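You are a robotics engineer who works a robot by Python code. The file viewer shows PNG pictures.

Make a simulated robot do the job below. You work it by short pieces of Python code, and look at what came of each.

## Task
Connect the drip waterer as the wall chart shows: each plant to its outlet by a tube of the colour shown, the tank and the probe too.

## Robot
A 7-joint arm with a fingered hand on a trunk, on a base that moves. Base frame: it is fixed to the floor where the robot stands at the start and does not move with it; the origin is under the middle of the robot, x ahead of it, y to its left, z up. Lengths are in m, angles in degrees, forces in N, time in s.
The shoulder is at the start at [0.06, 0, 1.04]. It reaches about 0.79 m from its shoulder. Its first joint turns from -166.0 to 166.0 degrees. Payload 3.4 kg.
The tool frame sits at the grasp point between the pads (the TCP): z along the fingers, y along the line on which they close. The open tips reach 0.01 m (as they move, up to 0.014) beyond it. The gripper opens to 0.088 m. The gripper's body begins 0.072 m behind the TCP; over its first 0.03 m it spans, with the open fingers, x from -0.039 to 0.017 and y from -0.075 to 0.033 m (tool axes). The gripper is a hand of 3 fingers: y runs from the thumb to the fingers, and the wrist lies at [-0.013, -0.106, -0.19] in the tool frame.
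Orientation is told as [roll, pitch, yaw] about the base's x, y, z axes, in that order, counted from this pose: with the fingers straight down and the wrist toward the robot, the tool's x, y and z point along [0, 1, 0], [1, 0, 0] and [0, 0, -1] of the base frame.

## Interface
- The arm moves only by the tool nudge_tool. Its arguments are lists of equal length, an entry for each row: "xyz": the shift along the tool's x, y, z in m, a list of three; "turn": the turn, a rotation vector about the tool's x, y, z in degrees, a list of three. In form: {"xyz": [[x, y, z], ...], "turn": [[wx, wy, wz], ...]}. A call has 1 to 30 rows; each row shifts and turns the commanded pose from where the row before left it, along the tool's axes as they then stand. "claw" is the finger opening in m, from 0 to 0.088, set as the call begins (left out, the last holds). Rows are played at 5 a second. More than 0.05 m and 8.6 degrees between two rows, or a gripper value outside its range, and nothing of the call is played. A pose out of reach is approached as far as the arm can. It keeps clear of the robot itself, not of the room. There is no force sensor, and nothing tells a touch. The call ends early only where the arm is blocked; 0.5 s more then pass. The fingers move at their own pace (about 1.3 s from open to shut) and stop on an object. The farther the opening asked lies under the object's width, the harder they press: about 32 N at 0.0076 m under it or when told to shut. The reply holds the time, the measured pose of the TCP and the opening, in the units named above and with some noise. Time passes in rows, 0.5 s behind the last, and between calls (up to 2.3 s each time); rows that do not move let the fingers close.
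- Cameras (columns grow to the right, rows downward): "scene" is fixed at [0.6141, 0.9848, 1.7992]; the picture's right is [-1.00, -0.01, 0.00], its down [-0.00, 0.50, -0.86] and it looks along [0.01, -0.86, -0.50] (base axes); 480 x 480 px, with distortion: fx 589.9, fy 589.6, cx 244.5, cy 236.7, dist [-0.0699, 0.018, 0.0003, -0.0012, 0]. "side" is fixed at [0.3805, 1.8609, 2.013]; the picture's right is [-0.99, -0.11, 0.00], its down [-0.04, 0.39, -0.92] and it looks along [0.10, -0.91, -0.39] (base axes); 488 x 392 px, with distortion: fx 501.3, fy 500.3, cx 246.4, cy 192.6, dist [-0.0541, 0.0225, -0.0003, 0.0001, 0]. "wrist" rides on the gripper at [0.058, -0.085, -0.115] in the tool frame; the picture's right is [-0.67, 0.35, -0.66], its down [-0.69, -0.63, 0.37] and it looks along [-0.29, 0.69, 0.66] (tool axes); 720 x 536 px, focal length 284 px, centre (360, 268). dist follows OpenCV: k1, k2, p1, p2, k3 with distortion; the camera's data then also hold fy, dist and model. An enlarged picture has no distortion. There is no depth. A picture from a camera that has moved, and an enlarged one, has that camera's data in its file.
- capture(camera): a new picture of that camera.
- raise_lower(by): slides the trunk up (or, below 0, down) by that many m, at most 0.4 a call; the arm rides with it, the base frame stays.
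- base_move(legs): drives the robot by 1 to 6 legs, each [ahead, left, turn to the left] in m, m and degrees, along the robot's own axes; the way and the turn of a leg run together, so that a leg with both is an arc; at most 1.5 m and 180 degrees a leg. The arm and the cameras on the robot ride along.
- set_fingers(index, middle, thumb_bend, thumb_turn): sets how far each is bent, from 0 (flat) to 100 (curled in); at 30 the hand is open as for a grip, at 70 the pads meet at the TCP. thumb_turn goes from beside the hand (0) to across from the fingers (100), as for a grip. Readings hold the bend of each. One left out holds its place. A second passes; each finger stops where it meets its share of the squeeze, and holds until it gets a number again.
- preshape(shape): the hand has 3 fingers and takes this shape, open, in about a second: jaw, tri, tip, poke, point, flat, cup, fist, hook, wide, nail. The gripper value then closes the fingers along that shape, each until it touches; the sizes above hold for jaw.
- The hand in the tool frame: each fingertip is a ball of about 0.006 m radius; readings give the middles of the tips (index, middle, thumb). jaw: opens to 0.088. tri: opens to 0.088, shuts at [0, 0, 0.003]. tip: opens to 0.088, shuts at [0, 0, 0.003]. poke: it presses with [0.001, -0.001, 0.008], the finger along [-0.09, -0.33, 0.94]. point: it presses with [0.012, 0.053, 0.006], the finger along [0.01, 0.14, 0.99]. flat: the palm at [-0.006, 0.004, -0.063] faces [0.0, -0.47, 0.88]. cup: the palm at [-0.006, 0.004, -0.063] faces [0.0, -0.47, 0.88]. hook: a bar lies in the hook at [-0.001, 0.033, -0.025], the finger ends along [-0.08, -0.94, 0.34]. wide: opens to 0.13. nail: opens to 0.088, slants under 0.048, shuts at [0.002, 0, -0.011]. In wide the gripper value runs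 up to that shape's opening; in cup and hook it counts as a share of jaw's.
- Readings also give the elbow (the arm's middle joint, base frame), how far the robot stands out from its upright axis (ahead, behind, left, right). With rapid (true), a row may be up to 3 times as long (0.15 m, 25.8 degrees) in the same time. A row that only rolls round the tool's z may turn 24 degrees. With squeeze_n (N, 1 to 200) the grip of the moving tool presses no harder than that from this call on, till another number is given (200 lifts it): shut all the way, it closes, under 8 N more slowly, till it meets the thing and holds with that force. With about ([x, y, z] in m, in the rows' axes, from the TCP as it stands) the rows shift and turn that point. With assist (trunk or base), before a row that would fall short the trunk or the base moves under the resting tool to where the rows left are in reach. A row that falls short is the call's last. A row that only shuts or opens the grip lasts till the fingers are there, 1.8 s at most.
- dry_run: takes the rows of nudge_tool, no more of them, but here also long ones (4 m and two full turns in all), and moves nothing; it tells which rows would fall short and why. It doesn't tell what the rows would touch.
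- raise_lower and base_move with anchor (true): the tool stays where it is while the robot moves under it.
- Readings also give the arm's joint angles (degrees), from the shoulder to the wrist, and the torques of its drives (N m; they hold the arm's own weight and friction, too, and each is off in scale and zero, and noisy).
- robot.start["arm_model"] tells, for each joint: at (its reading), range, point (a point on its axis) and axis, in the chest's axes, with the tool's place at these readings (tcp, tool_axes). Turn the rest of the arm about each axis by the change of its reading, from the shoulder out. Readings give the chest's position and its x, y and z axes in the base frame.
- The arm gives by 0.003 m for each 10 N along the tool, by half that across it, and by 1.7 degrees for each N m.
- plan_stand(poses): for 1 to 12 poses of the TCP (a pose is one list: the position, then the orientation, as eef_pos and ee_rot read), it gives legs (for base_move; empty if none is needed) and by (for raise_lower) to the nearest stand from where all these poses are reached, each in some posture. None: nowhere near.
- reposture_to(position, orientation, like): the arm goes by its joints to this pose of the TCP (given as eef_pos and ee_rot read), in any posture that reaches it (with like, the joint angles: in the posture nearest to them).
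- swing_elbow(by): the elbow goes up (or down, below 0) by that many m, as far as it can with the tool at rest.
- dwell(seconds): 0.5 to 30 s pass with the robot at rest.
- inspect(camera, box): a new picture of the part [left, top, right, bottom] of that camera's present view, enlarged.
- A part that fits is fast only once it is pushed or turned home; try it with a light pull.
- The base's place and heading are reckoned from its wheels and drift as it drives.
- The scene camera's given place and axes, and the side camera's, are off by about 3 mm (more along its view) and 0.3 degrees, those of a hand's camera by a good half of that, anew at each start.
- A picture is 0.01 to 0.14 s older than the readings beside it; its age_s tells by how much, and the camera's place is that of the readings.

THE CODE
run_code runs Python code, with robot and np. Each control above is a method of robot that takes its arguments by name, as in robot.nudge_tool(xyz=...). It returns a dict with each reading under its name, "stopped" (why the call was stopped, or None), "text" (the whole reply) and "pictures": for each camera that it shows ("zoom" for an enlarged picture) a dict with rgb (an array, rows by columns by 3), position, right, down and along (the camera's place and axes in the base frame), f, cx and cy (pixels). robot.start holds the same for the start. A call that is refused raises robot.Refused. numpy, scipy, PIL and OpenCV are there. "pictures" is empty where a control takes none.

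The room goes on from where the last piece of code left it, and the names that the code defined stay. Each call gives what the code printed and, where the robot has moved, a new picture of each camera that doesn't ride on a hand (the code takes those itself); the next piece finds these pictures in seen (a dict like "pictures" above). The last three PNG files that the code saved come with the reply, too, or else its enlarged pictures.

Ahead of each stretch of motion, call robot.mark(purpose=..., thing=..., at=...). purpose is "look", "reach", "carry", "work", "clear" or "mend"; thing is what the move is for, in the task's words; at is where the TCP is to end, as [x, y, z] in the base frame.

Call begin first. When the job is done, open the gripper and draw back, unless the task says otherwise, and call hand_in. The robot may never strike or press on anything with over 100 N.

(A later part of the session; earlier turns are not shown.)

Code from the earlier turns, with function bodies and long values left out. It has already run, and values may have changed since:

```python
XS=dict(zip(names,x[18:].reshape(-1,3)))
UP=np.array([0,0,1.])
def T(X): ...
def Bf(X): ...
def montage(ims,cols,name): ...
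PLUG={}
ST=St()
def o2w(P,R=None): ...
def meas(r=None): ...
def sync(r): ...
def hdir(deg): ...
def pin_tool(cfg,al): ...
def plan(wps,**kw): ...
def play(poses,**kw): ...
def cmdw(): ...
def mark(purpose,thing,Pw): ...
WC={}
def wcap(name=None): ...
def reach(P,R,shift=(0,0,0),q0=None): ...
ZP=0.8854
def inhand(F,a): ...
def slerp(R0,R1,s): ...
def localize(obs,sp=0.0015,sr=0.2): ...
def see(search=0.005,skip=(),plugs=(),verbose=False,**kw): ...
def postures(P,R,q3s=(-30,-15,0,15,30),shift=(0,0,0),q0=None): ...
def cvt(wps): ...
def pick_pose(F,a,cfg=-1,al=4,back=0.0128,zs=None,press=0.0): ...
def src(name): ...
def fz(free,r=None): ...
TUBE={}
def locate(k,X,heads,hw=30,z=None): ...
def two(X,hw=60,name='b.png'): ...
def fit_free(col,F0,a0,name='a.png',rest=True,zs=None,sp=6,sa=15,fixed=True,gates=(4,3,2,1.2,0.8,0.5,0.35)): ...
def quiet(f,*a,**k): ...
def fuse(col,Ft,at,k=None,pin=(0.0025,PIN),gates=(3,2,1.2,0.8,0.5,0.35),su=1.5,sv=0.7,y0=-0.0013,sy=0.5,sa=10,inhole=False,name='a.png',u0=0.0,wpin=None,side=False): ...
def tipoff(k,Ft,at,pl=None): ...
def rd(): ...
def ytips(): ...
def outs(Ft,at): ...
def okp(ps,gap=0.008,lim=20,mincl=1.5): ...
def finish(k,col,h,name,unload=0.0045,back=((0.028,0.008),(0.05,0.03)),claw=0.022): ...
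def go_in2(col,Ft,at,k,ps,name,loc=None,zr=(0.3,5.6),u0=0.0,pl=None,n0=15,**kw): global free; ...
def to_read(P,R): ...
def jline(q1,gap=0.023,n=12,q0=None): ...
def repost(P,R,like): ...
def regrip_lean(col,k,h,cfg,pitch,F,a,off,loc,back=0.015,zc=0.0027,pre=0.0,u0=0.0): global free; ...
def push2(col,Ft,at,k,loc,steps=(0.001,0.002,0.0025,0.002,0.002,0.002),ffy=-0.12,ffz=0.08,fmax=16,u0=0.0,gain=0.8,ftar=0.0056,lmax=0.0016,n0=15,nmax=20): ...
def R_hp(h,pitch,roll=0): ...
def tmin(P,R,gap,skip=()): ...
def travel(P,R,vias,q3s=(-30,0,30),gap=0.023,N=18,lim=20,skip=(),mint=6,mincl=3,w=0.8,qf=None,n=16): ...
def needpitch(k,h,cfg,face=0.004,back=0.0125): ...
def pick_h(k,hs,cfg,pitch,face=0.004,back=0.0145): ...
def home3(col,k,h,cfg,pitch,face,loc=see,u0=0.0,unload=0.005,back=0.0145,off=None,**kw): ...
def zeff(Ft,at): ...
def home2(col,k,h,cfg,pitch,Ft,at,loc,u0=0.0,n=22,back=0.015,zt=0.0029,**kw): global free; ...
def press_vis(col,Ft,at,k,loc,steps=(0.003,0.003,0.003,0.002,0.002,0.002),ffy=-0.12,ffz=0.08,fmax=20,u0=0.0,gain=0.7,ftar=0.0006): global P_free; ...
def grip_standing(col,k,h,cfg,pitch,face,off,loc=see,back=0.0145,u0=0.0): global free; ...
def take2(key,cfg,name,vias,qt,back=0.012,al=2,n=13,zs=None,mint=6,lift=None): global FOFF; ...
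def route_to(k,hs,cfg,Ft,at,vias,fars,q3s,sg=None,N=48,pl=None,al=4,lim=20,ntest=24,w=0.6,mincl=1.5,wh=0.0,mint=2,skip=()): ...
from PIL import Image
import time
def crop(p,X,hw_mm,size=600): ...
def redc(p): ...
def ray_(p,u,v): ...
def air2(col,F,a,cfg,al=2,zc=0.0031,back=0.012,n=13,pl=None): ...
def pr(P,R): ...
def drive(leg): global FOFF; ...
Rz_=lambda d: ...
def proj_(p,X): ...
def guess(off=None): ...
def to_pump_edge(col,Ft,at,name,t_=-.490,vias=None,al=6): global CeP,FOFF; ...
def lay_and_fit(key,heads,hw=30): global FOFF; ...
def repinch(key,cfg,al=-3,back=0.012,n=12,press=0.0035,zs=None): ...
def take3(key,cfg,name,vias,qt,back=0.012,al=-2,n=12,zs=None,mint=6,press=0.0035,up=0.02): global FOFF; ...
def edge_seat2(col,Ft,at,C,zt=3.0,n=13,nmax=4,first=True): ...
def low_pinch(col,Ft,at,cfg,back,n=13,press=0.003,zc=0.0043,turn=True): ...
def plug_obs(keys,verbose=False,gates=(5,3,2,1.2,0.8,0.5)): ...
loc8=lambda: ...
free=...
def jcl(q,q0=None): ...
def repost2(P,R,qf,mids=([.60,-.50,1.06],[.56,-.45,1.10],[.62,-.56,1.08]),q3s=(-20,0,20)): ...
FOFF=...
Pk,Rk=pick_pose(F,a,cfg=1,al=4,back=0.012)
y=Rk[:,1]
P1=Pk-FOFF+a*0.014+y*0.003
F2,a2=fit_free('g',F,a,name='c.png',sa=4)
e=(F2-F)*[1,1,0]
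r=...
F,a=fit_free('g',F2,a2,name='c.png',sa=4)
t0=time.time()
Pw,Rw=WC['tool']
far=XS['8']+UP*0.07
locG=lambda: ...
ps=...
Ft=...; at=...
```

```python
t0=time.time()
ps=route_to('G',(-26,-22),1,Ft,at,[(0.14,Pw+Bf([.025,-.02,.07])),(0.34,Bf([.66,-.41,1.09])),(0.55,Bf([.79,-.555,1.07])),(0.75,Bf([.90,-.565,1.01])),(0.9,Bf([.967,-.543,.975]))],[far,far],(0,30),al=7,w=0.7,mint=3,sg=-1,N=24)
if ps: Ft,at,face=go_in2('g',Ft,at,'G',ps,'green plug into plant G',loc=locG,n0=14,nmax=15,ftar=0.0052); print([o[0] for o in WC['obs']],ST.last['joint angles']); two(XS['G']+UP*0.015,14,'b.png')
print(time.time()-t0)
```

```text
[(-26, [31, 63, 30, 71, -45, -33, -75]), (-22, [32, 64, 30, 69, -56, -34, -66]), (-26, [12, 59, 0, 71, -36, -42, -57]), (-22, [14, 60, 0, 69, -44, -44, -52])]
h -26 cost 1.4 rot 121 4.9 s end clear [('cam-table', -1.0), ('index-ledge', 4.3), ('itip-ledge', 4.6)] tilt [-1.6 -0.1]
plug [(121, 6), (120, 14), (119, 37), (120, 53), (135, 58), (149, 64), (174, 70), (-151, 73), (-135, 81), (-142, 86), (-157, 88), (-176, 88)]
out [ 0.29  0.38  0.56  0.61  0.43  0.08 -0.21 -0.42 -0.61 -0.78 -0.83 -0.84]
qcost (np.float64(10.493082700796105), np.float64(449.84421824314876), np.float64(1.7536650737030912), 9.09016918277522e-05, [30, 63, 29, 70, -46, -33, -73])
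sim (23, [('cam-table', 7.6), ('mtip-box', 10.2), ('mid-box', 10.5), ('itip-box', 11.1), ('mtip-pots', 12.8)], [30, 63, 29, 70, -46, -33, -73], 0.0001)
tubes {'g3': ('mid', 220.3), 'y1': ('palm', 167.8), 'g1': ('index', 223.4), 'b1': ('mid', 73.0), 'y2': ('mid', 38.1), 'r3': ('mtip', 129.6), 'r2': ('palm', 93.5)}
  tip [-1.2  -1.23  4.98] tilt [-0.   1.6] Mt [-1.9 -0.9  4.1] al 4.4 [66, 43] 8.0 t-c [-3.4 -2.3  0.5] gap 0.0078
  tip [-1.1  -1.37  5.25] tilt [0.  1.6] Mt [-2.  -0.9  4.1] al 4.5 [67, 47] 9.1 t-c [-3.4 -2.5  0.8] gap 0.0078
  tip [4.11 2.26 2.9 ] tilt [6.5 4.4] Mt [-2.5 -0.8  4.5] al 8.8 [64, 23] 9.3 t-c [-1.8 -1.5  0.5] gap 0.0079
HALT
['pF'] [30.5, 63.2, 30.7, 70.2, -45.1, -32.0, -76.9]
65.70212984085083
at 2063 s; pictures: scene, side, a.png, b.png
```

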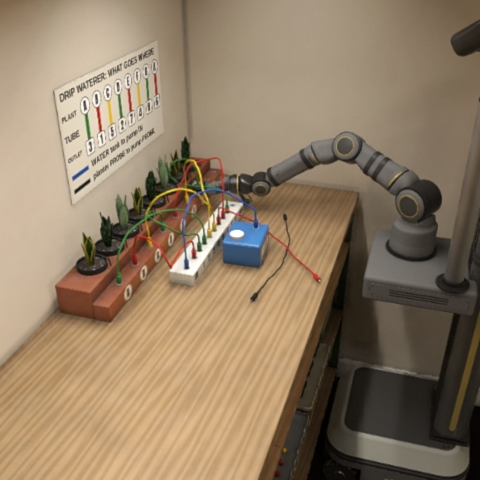

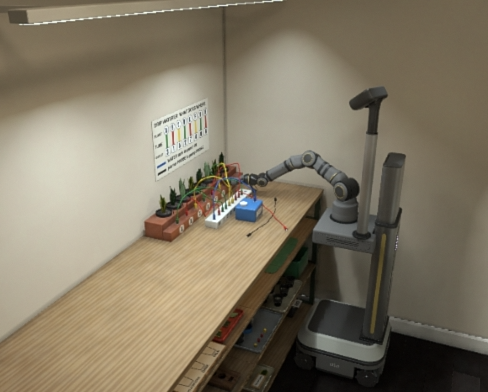

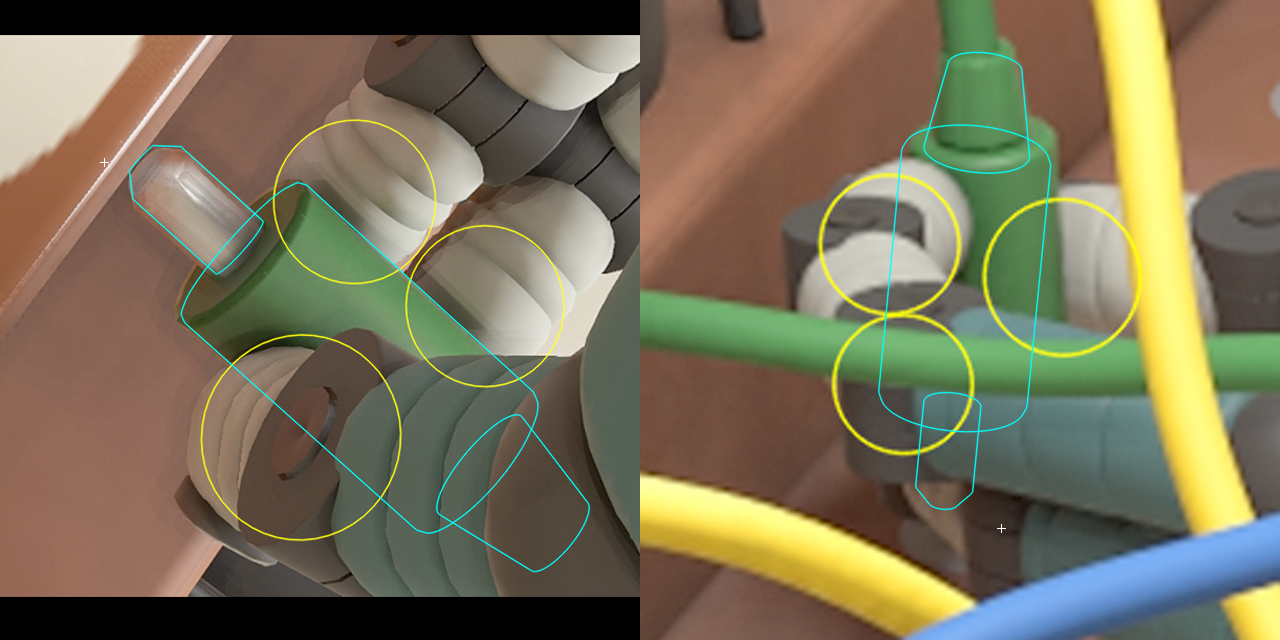

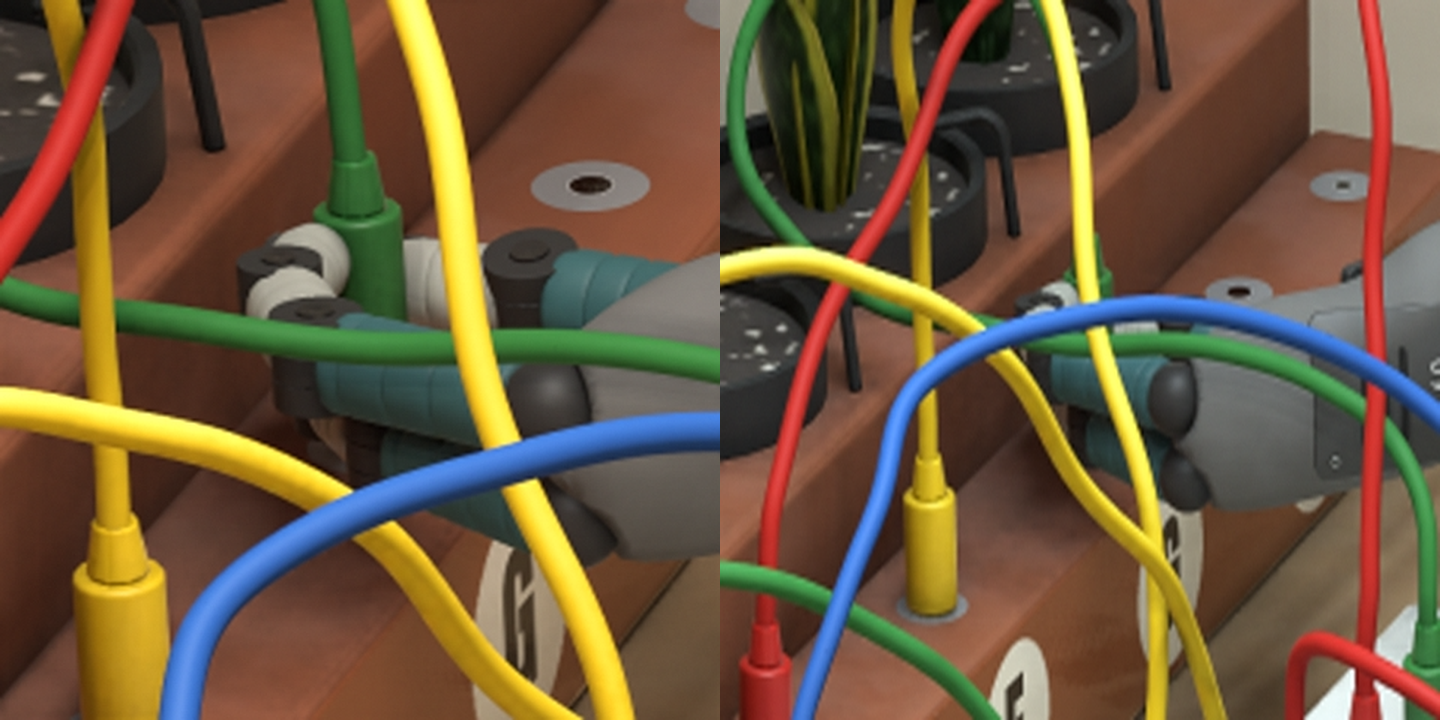

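```python
t0=time.time(); print(src('fuse')); see(plugs=('F','E','D'),skip=('PR','G','H','PP'),verbose=True); w_=WC['w']['rgb']; montage([w_]+WC['pims'],3,'c.png')
at=pin_tool(1,4.5); at[1]=-0.04; at/=np.linalg.norm(at); Ft=np.array([-0.002,-0.0009,0.0041])+0.012*at; Pw,Rw=WC['tool']; e=Bf([-.0034,-.0025,.0007])+cmdw()[0]-Pw; print('to earlier offset',T(e))
Ft,at=fuse('g',Ft,at,k='G',y0=ytips(),gates=(1.5,1.0,0.7,0.5,0.35),name='a.png'); e=tipoff('G',Ft,at); print(np.round(T(e)*1000,2),np.round(np.degrees(T(WC['tool'][1]@at)[:2]),1),np.round((Ft-0.012*at)*1000,1),at,WC['ne'],T(WC['tool'][0]-cmdw()[0])); print(time.time()-t0)
```

```text
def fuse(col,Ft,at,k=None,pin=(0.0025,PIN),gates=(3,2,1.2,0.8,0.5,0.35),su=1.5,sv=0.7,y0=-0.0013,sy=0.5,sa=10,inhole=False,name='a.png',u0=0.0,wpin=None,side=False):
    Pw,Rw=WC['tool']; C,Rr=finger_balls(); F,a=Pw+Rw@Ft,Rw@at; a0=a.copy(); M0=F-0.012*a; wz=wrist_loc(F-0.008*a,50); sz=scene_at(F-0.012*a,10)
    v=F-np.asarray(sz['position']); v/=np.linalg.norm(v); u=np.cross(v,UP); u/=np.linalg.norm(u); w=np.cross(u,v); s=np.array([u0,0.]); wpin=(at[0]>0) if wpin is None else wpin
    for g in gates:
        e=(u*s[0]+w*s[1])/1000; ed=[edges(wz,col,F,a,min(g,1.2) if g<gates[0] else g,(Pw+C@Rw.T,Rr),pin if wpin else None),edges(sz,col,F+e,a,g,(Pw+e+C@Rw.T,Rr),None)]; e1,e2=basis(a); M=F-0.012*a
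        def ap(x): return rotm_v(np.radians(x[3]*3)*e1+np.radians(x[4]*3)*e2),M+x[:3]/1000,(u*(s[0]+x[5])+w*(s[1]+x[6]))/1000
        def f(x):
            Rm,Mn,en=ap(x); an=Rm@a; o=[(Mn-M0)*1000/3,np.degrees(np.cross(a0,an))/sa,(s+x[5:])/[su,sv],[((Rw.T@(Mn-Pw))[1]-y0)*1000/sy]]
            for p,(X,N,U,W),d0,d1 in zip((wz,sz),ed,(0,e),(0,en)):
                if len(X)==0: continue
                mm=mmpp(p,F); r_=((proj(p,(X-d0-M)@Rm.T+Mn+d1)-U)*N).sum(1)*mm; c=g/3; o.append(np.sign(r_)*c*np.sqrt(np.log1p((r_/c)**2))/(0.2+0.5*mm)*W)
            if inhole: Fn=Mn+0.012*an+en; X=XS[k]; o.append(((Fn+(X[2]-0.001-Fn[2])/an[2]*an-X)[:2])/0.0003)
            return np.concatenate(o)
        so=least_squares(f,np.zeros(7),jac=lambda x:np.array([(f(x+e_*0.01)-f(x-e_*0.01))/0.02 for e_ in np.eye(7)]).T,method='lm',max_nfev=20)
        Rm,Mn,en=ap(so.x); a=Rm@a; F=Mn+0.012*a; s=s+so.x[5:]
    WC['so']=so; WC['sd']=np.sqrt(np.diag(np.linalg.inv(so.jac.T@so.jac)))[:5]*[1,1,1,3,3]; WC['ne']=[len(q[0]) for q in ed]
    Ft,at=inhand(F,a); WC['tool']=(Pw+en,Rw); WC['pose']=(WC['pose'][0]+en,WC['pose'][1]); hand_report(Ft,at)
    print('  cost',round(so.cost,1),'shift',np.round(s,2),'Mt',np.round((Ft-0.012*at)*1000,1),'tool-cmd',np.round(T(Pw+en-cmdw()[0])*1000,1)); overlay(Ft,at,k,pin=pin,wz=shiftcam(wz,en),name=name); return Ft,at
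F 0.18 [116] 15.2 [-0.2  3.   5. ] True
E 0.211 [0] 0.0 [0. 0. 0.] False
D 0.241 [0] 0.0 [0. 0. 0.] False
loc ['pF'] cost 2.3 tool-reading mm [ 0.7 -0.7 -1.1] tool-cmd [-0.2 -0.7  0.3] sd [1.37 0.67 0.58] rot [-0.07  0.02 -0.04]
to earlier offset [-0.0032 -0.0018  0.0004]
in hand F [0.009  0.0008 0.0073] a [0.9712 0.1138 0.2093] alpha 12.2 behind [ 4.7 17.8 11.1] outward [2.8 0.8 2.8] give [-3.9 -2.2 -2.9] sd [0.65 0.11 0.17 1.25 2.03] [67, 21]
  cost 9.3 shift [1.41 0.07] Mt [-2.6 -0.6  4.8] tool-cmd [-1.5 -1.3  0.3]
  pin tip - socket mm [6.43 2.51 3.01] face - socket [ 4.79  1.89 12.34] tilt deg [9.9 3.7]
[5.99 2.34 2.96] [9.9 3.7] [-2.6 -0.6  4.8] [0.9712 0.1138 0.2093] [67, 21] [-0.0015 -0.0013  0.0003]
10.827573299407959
at 2063 s; pictures: a.png
```

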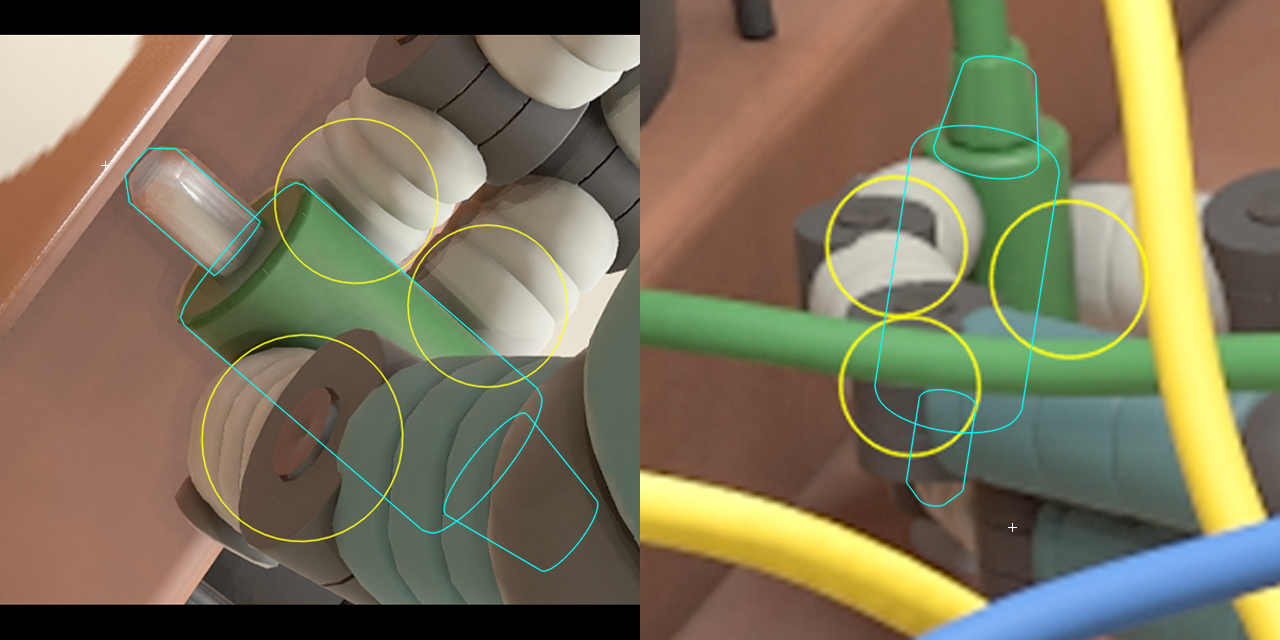

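```python
t0=time.time(); WC['doff']=-0.0034
def mkloc(ks):
    def loc():
        wcap(); WC['obs']=plug_obs(ks); localize(WC['obs'],sp=0.004,sr=0.1); Pw,Rw=WC['tool']; Pm=o2w(*meas())[0]
        if WC['obs']:
            v=T(XS[WC['obs'][0][0]]-WC['pose'][0]); e=Bf(v/v[0]*(WC['doff']-T(Pw-Pm)[0]))
        else: e=Bf([WC['doff'],WC.get('toff',0),0])-(Pw-Pm)
        WC['tool']=(Pw+e,Rw); WC['pose']=(WC['pose'][0]+e,WC['pose'][1]); WC['toff']=T(Pw+e-Pm)[1]; print('loc',[o[0] for o in WC['obs']],'t-m',np.round(T(Pw+e-Pm)*1000,1),'t-c',np.round(T(Pw+e-cmdw()[0])*1000,1))
    return loc
WC['doff']=-0.0034+T(cmdw()[0]-o2w(*meas())[0])[0]; locG=mkloc(('F',))
for it in range(2):
    locG(); at=pin_tool(1,4.5); at[1]=-0.04; at/=np.linalg.norm(at); Ft=np.array([-0.002,-0.0009,0.0041])+0.012*at
    Ft,at=quiet(fuse,'g',Ft,at,k='G',y0=ytips(),gates=(1.5,1.0,0.7,0.5,0.35),sa=4,sv=1.5,name='a.png'); e=tipoff('G',Ft,at); d2=T(WC['tool'][0]-o2w(*meas())[0])[0]
    print(np.round(T(e)*1000,2),np.round(np.degrees(T(WC['tool'][1]@at)[:2]),1),np.round((Ft-0.012*at)*1000,1),np.round(at,3),WC['ne'],T(WC['tool'][0]-cmdw()[0]))
    if abs(d2-WC['doff'])<0.0004: break
    WC['doff']=d2
print(time.time()-t0)
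```

```text
loc ['pF'] cost 0.4 tool-reading mm [ 0.9 -0.7 -1.4] tool-cmd [-0.  -0.8  0. ] sd [3.62 1.5  0.99] rot [-0.  0. -0.]
loc ['pF'] t-m [-2.5 -3.4 -2.4] t-c [-3.4 -3.5 -1. ]
[ 1.08 -1.17  2.85] [0.4 2.1] [-2.5 -0.4  5.1] [0.997 0.015 0.074] [60, 53] [-0.0036 -0.0044  0.0007]
7.784586191177368
at 2063 s; pictures: a.png
```

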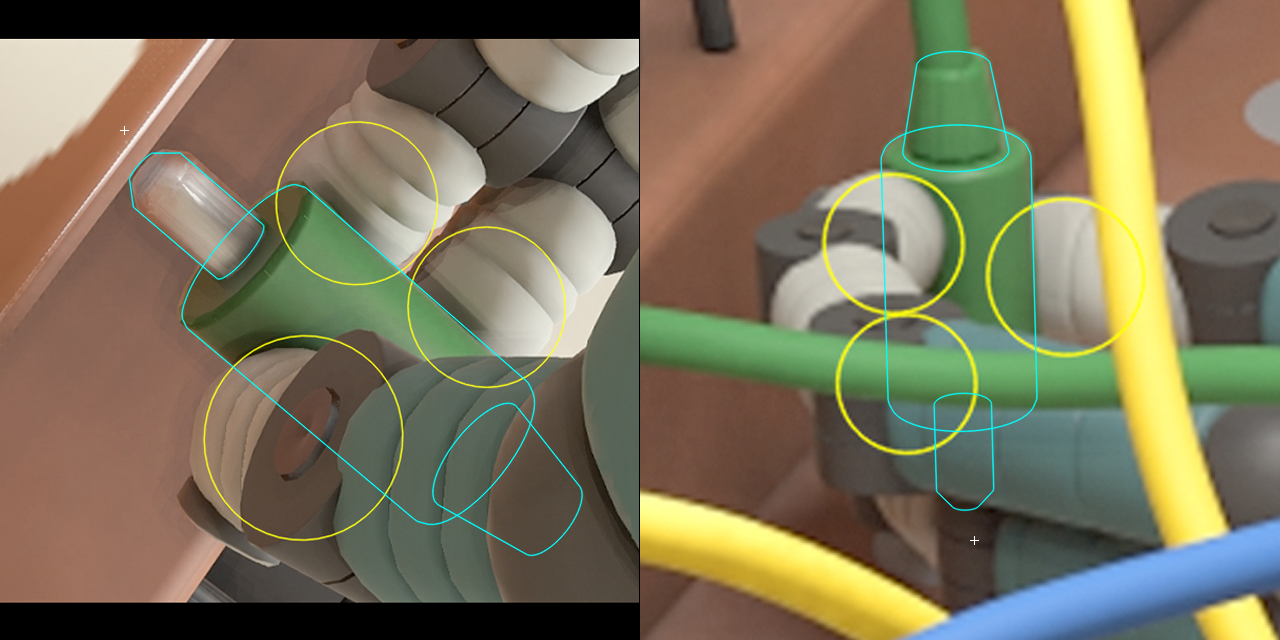

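```python
t0=time.time(); fuse0=fuse
def fuse(*a,**k):
    k.setdefault('sa',WC.get('sa',10)); return fuse0(*a,**k)
WC['sa']=4; e=Bf([.0009,-.0008,.0026]); mark('work','green plug into plant G',XS['G']+UP*0.018)
Pc,Rc=cmdw(); r=quiet(play,plan([(Pc-e+UP*0.0006,Rc,1.5),(Pc-e-UP*0.003,Rc,1.5)])); print('  mouth',rd(),fz(free))
Ft,at,face=push2('g',Ft,at,'G',locG,n0=14,nmax=14,ftar=0.0054,steps=(0.0015,0.002,0.0025,0.002,0.002)); two(XS['G']+UP*0.015,14,'b.png'); print(time.time()-t0)
```

```text
mouth [ 0.9799 -0.5394  0.9475] [ 7.5 -0.8  2. ]
   face 8.4 tilt [ 3.7 -3.6] Mt [-4.4 -0.8  4.3] al 9.6 [17, 56] 6.0
push 1.5 n 14.0 dz -1.8 [ 0.9812 -0.5398  0.9457] force [ 1.8 -0.4  4.2] tip x [ 4.2 -9.2 -0.6] pitch [5, 1] None
   face 7.3 tilt [ 0.9 -1.2] Mt [-5.2 -1.1  4. ] al 6.1 [24, 60] 7.6
push 3.5 n 14.0 dz 0.8 [ 0.9798 -0.5403  0.9465] force [2.1 0.2 4.9] tip x [ 4.2 -9.2 -0.6] pitch [5, 1] None
   face 6.4 tilt [ 0.1 -0.9] Mt [-5.9 -0.9  4.1] al 5.4 [17, 62] 7.3
push 6.0 n 14.0 dz -1.9 [ 0.9798 -0.5413  0.9446] force [3.3 1.3 8.6] tip x [ 4.2 -9.2 -0.6] pitch [5, 1] None
   face 4.7 tilt [-1.3  0.9] Mt [-5.  -1.1  4. ] al 4.0 [26, 61] 8.7
51.641125440597534
at 2068 s; pictures: scene, side, a.png, b.png
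```

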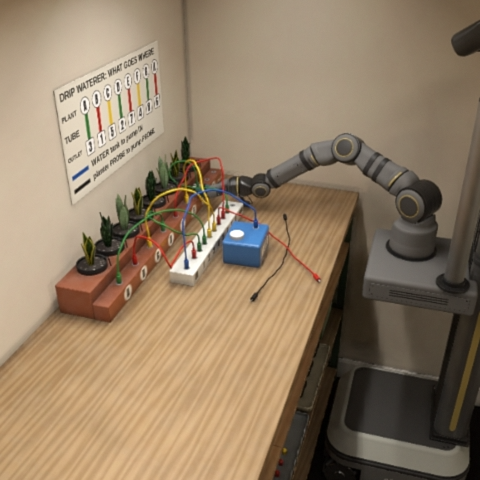

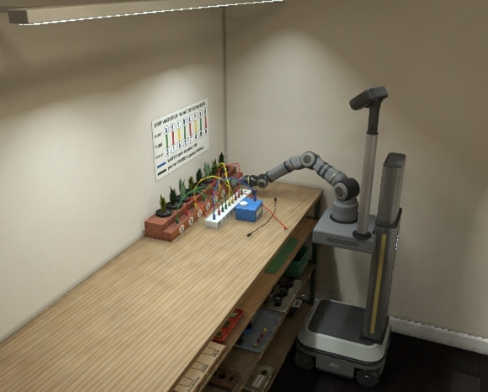

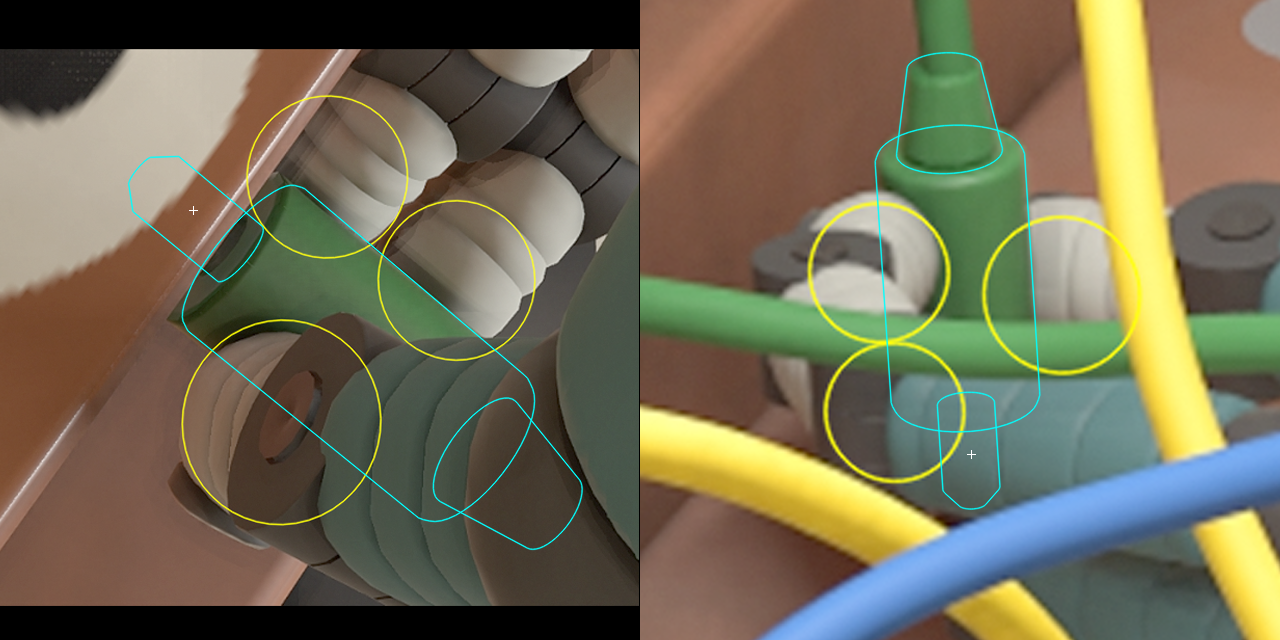

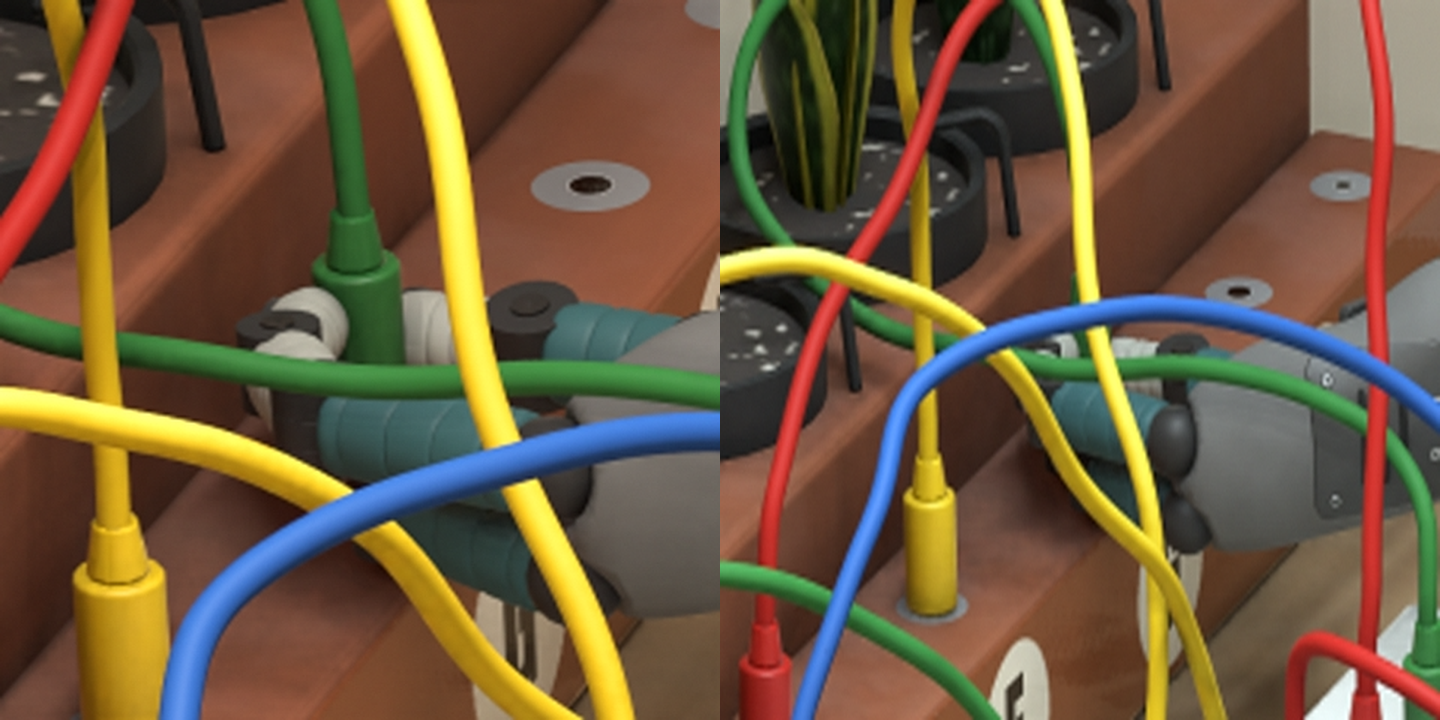

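```python
t0=time.time(); Ft,at,face=home3('g','G',-26,1,14,0.0048,loc=locG,unload=0.005,back=0.0135,off=Bf([-.0036,-.004,.0003]))
if face is not None and face<0.0008:
    im=finish('G','g',-26,'green plug in plant G',unload=0.008,back=((0.028,0.008),(0.055,0.02))); montage([im,locate('r3a',Bf([.505,-.20,ZP]),(125,140),hw=25)],2,'c.png')
p=robot.inspect(camera='scene',box=[170,140,330,300])['pictures']['zoom']; Image.fromarray(p['rgb']).resize((1000,1000)).save('b.png')
print(time.time()-t0)
```

```text
clear [('itip-ledge', 0.8), ('index-ledge', 1.7), ('ttip-ledge', 4.6)]
  grip point [-3.8 -3.5  4.6] face [ 0.2 -0.5  4.6] tilt [-0.9  2.3] [71, 84] 11.0 t-c [-3.6 -1.9 -1.3]
   face 4.5 tilt [-1.8  0. ] Mt [-0.2 -0.2  2.5] al 13.8 [59, 45] 7.5
   zeff 2.6
   face 4.7 tilt [0.7 0.7] Mt [-0.4 -0.4  1.2] al 15.8 [63, 44] 8.4
push 3.0 dz -0.1 [ 0.9821 -0.5412  0.9482] force [ 1.4 -0.   1.2] tip x [ 4.  -9.6 -1.2] pitch [16, -1] None
   face 4.8 tilt [ 0.1 -0.4] Mt [-0.4 -0.1  1.2] al 16.0 [65, 44] 8.4
push 6.0 dz -0.3 [ 0.9835 -0.5426  0.9479] force [ 8.2 -0.2  6.6] tip x [ 4.  -9.6 -1.9] pitch [16, -1] None
   face 5.0 tilt [-1.3 -2.5] Mt [-1.7  0.4  1.3] al 16.2 [59, 45] 6.8
push 9.0 dz -3.1 [ 0.9819 -0.541   0.9448] force [11.   0.9  9.7] tip x [ 4.  -9.6 -1.9] pitch [17, -1] None
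   face 4.0 tilt [-0.3 -3. ] Mt [-1.9  0.6  0.8] al 18.0 [55, 47] 7.0
push 11.0 dz -0.2 [ 0.9822 -0.5413  0.9446] force [11.6  2.  10.5] tip x [ 4.  -9.6 -1.9] pitch [17, -1] None
   face 3.7 tilt [-0.8 -3.2] Mt [-2.   0.6  0.7] al 17.6 [50, 48] 6.2
push 13.0 dz -1.8 [ 0.9811 -0.5428  0.9428] force [ 6.   3.1 10.6] tip x [ 3.9 -9.6 -0.9] pitch [17, -1] None
   face -0.0 tilt [ 0.1 -0.8] Mt [-1.1  0.6  0.9] al 17.7 [56, 40] 9.4
unloaded [1.4 2.2 0.8] pull dz 1.8 [-12.2   2.9  -4.1]
G face - socket [-0.11 -0.   -0.18] tilt [ 3.2 -0. ] [123] [0.06 0.36 0.19 0.57 0.52]
r3a [ 0.5029 -0.202   0.8854] yaw 127.3 pitch 0.2 [121] 5.7
129.09273624420166
at 2086 s; pictures: scene, side, a.png, c.png, b.png
```

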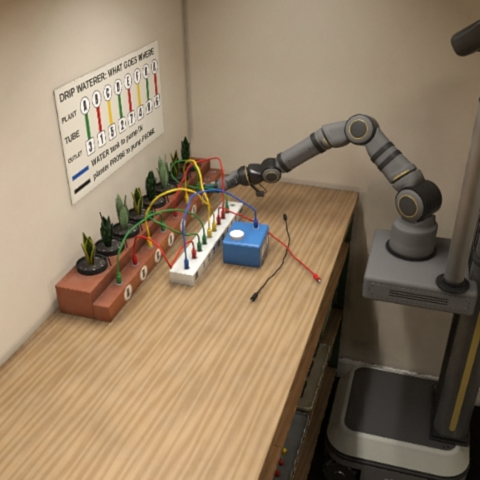

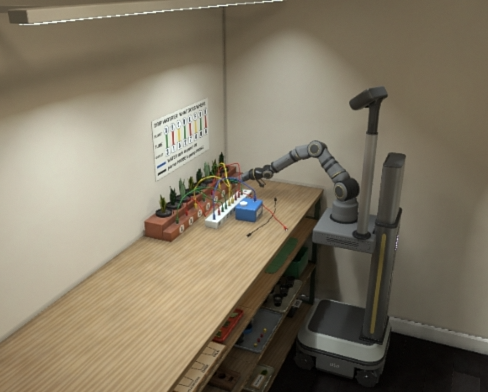

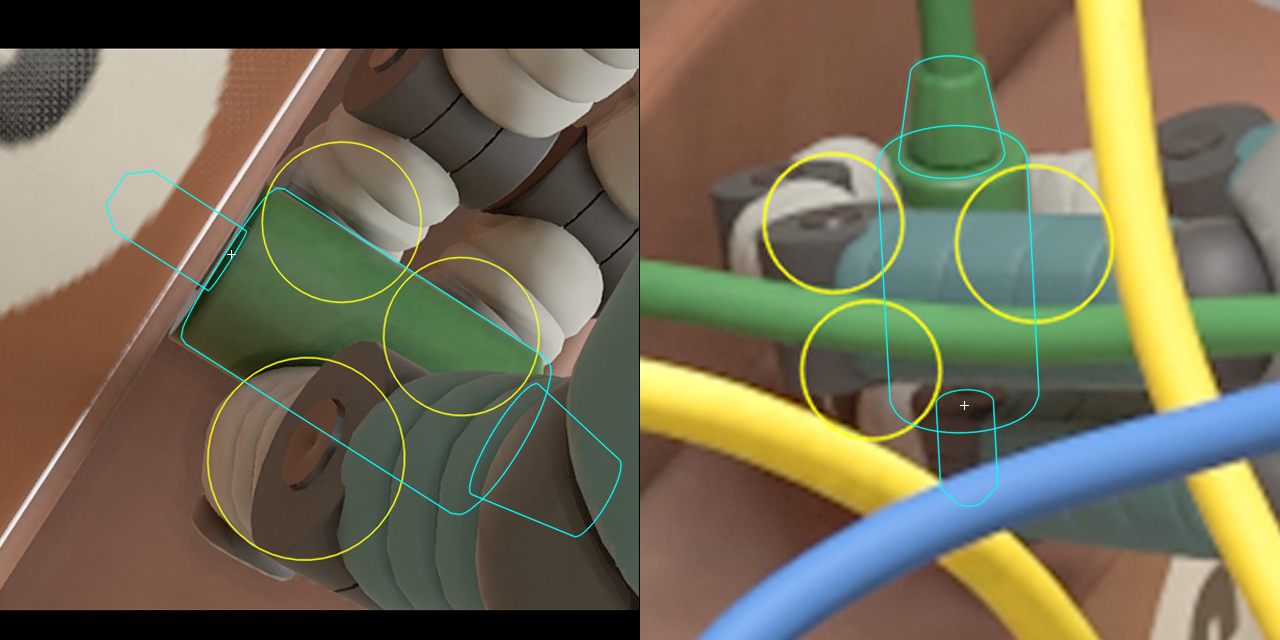

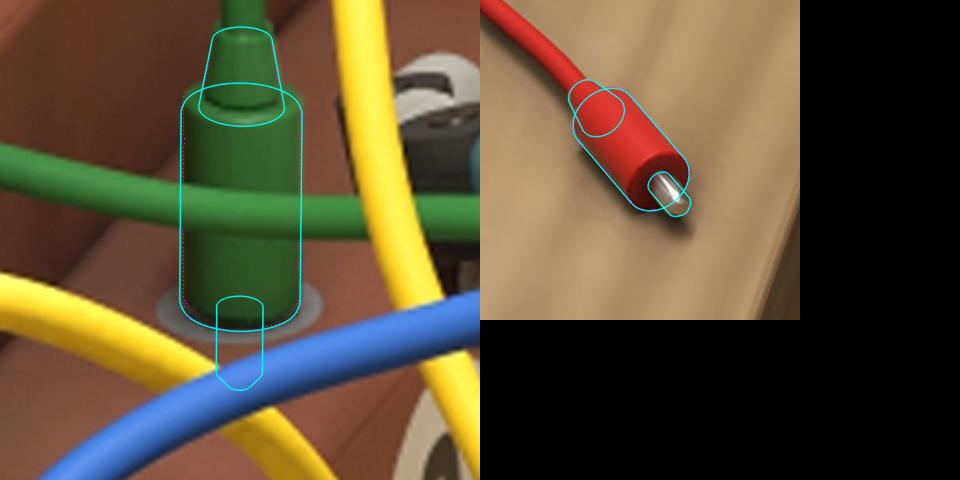

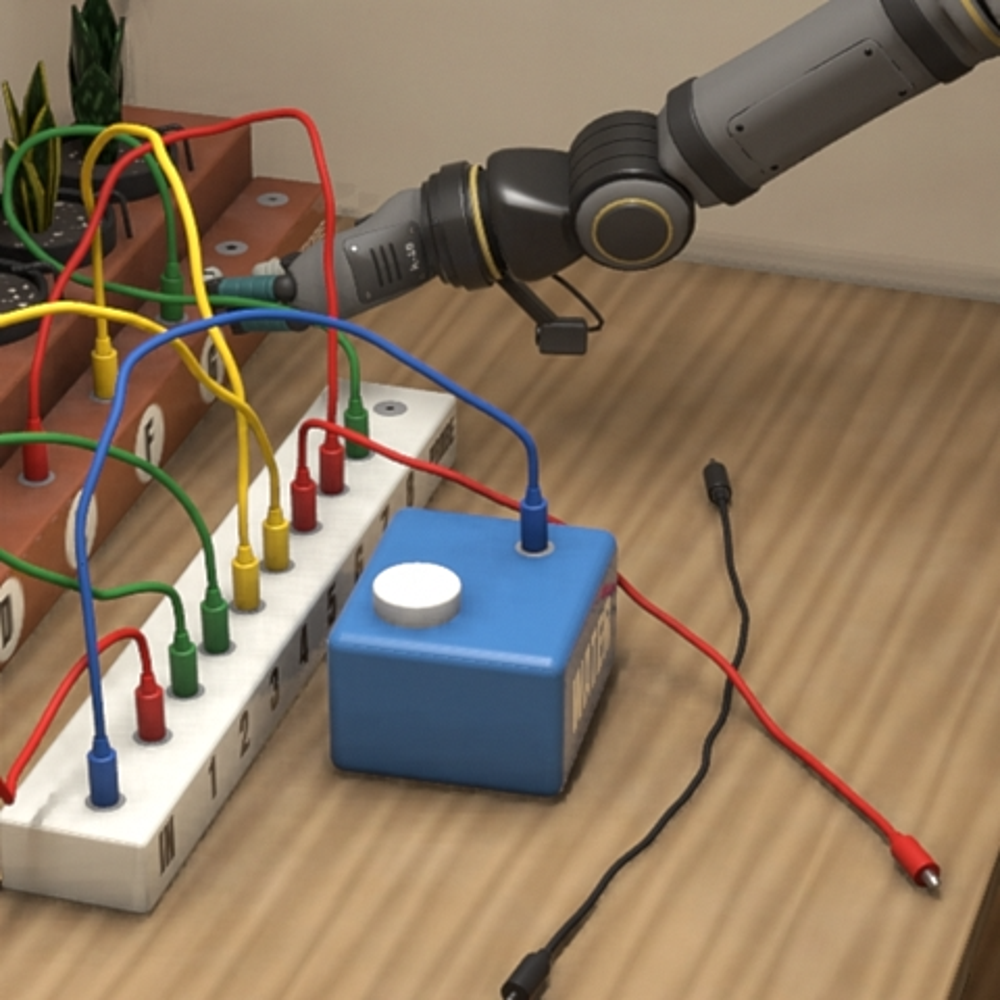

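```python
t0=time.time(); WC['sa']=10; quiet(guess,Bf([-.0036,-.003,0])); TUBE['g2']=np.vstack([np.linspace(XS['8']+UP*0.032,Bf([.86,-.45,.985]),4),np.linspace(Bf([.86,-.45,.985]),Bf([1.02,-.47,1.0]),12),np.linspace(Bf([1.02,-.47,1.04]),Bf([.99,-.54,1.04]),6),np.linspace(Bf([.985,-.544,1.03]),XS['G']+UP*0.032,5)])
TUBE['r3']=np.vstack([np.linspace(XS['6']+UP*0.032,XS['6']+UP*0.055,4),np.linspace(XS['6']+UP*0.055,Bf([.62,-.33,.885]),20)])
g=take3('r3a',1,'red plug for plant H',[(0.14,Bf([.87,-.55,1.01])),(0.36,Bf([.76,-.54,1.07])),(0.58,Bf([.65,-.40,1.09])),(0.76,Bf([.545,-.25,.99]))],[-25,-3,25,143,-30,14,45],al=4,up=0.02,mint=4)
print(time.time()-t0)
```

```text
[]
no path []
2.750786066055298
at 2086 s; pictures: none, as the robot has not moved
```

```python
F,a=PLUG['r3a']; M=F-0.012*a
for hh in (127,120):
    Pk,Rk=pick_pose(M+0.012*hdir(hh),hdir(hh),cfg=1,al=4,back=0.012)
    for dz in (0,-0.03,-0.06): print(hh,dz,reach(Pk-UP*dz,Rk)[0],[np.round(q).astype(int).tolist() for q in postures(Pk-UP*dz,Rk,q3s=(0,40)) if q[5]>0])
for dl in (0.05,): print('base right',[np.round(q).astype(int).tolist() for q in postures(Pk+Bf([0,dl,0]),Rk,q3s=(0,40))])
print(robot.plan_stand(poses=[pr(*pick_pose(F,a,cfg=1,al=4,back=0.012))])['text'])
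```

```text
127 0 0.229 []
127 -0.03 0.236 [[-43, -11, 0, 146, -3, 7, 10], [-1, -15, 40, 146, 51, 11, -40]]
127 -0.06 0.246 [[-43, -16, 0, 144, -2, 15, 9], [1, -22, 40, 144, 45, 20, -33]]
120 0 0.229 []
120 -0.03 0.235 [[-5, -15, 40, 146, 17, 8, 2], [-46, -11, 0, 146, -41, 10, 56]]
120 -0.06 0.245 [[-3, -22, 40, 144, 28, 17, -8], [-46, -16, 0, 144, -24, 16, 39]]
base right [[-54, 3, 0, 139, 101, -11, -80], [-14, 3, 40, 139, 98, -13, -78], [-54, 3, 0, 139, -79, 11, 100], [-14, 3, 40, 139, -82, 13, 102]]
legs: []
by: -0.1
at 2086 s; pictures: scene, side
```

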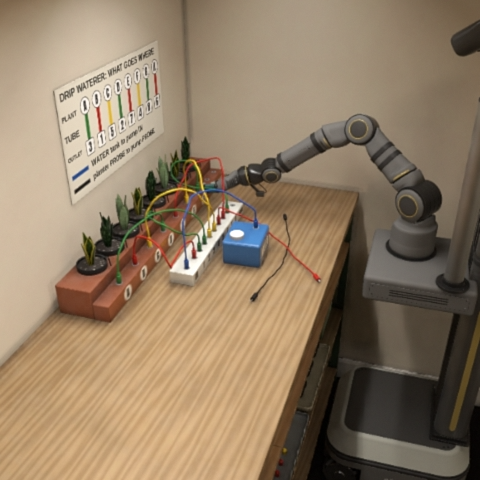

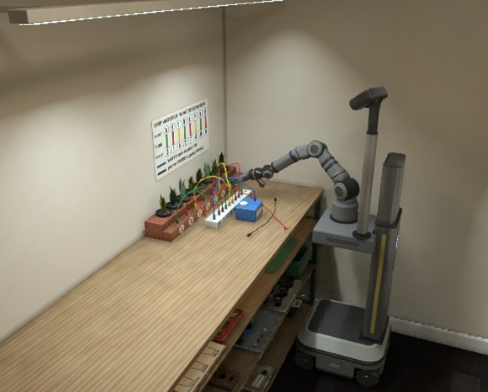

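```python
t0=time.time(); Pw,Rw=WC['tool']; Pk,Rk=pick_pose(F,a,cfg=1,al=4,back=0.012); mark('reach','red plug for plant H',Pk)
ps=plan(cvt([(Bf([.88,-.55,1.01]),Rw,2),(Bf([.80,-.55,1.11]),slerp(Rw,Rk,0.25),4)]))
if okp(ps,0.022):
    r=quiet(play,ps); r=robot.raise_lower(by=-0.06); sync(r); print(r['joint angles'],rd()); FOFF=Bf([-.002,-.001,0]); quiet(guess)
    g=take3('r3a',1,'red plug for plant H',[(0.35,Bf([.67,-.42,1.05])),(0.68,Bf([.555,-.26,.985]))],[-25,-18,20,144,20,16,-10],al=4,up=0.02,mint=4)
print(time.time()-t0)
```

```text
qcost (np.float64(30.269851678819965), np.float64(326.7677759126884), np.float64(12.862912541912348), 9.718039747664069e-05, [59, 8, 43, 103, -120, -25, 40])
sim (8, [('palm-tube8', 27.4), ('index-tube8', 34.3), ('itip-ledge', 40.3), ('palm-plug8', 41.0), ('index-plug8', 57.0)], [59, 8, 43, 103, -120, -25, 40], 0.0001)
tubes {'g3': ('palm', 218.4), 'y1': ('palm', 143.6), 'g1': ('mid', 218.7), 'b1': ('wrist', 186.6), 'y2': ('mid', 57.7), 'r3': ('palm', 105.6), 'r2': ('palm', 64.8), 'g2': ('mid', 13.7)}
0.362947940826416
at 2086 s; pictures: none, as the robot has not moved
```

```python
t0=time.time(); ps=plan(cvt([(Bf([.885,-.55,1.01]),Rw,2),(Bf([.84,-.56,1.10]),Rw,3)]))
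if okp(ps,0.022):
    r=quiet(play,ps); r=robot.raise_lower(by=-0.06); sync(r); print(r['joint angles'],rd()); FOFF=Bf([-.002,-.001,0]); quiet(guess)
    g=take3('r3a',1,'red plug for plant H',[(0.22,Bf([.76,-.54,1.06])),(0.48,Bf([.655,-.41,1.05])),(0.72,Bf([.555,-.26,.985]))],[-25,-18,20,144,20,16,-10],al=4,up=0.02,mint=4)
print(time.time()-t0)
```

```text
qcost (np.float64(10.829978060837927), np.float64(167.80407276646548), np.float64(20.445020285407647), 7.503174057089716e-05, [60, 19, 47, 104, -78, -21, -25])
sim (7, [('palm-tube8', 27.7), ('index-tube8', 35.2), ('itip-ledge', 39.2), ('palm-plug8', 41.0), ('mtip-tubeG', 55.9)], [60, 19, 47, 104, -78, -21, -25], 0.0001)
tubes {'g3': ('palm', 218.3), 'y1': ('palm', 143.5), 'g1': ('mid', 218.1), 'b1': ('wrist', 186.3), 'y2': ('mid', 56.5), 'r3': ('palm', 105.6), 'r2': ('palm', 64.9), 'g2': ('mid', 13.0)}
[62.3, 19.6, 50.9, 104.1, -77.7, -19.7, -25.9] [ 0.8413 -0.5547  1.0426]
[[2, -24, 40, 142, 44, 24, -31], [-21, -19, 20, 142, 21, 19, -12], [-43, -18, 0, 142, -1, 18, 8]]
qcost (np.float64(10.62433173568041), np.float64(437.0118579288123), np.float64(0.5380068189631547), 8.453572350352723e-05, [-30, -18, 11, 142, 11, 19, -3])
sim (20, [('mtip-table', 17.3), ('mid-table', 22.7), ('index-tubeT', 69.8), ('mid-tubeT', 71.7), ('itip-tubeT', 72.9)], [-30, -18, 11, 142, 11, 19, -3], 0.0001)
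tubes {'g3': ('mid', 221.7), 'y1': ('mid', 178.1), 'g1': ('mid', 246.6), 'b1': ('mid', 75.1), 'y2': ('mid', 139.1), 'r3': ('ttip', 117.8), 'r2': ('mid', 95.8), 'g2': ('index', 88.7)}
None [57.9, 51.8, 116.7, 141.8, 100.3, -51.2, -113.4]
[ 0.5035 -0.2028  0.8853] head 127.4 slope 0.0 [111, 108] 17.3 [0.05 0.09 0.05 0.37 0.32]
[ 9.1 -0.3 22.6] [ 0.998 -0.003  0.067] [-0.9 -2.   1. ]
down [ 0.5103 -0.209   0.8896] 2.7 1.7 None
  t 2102.3 z 5.2 al 2.4 ay -0.05 face x 9.4 out [2.2 2.2 3.3] n [69, 56] gap 0.0126
[[0.0053, 0.0111, 0.0033], [-0.011, 0.0119, 0.0026], [0.0004, -0.0088, 0.002]] mean out 2.71
43.47375440597534
at 2102 s; pictures: scene, side, c.png, a.png
```

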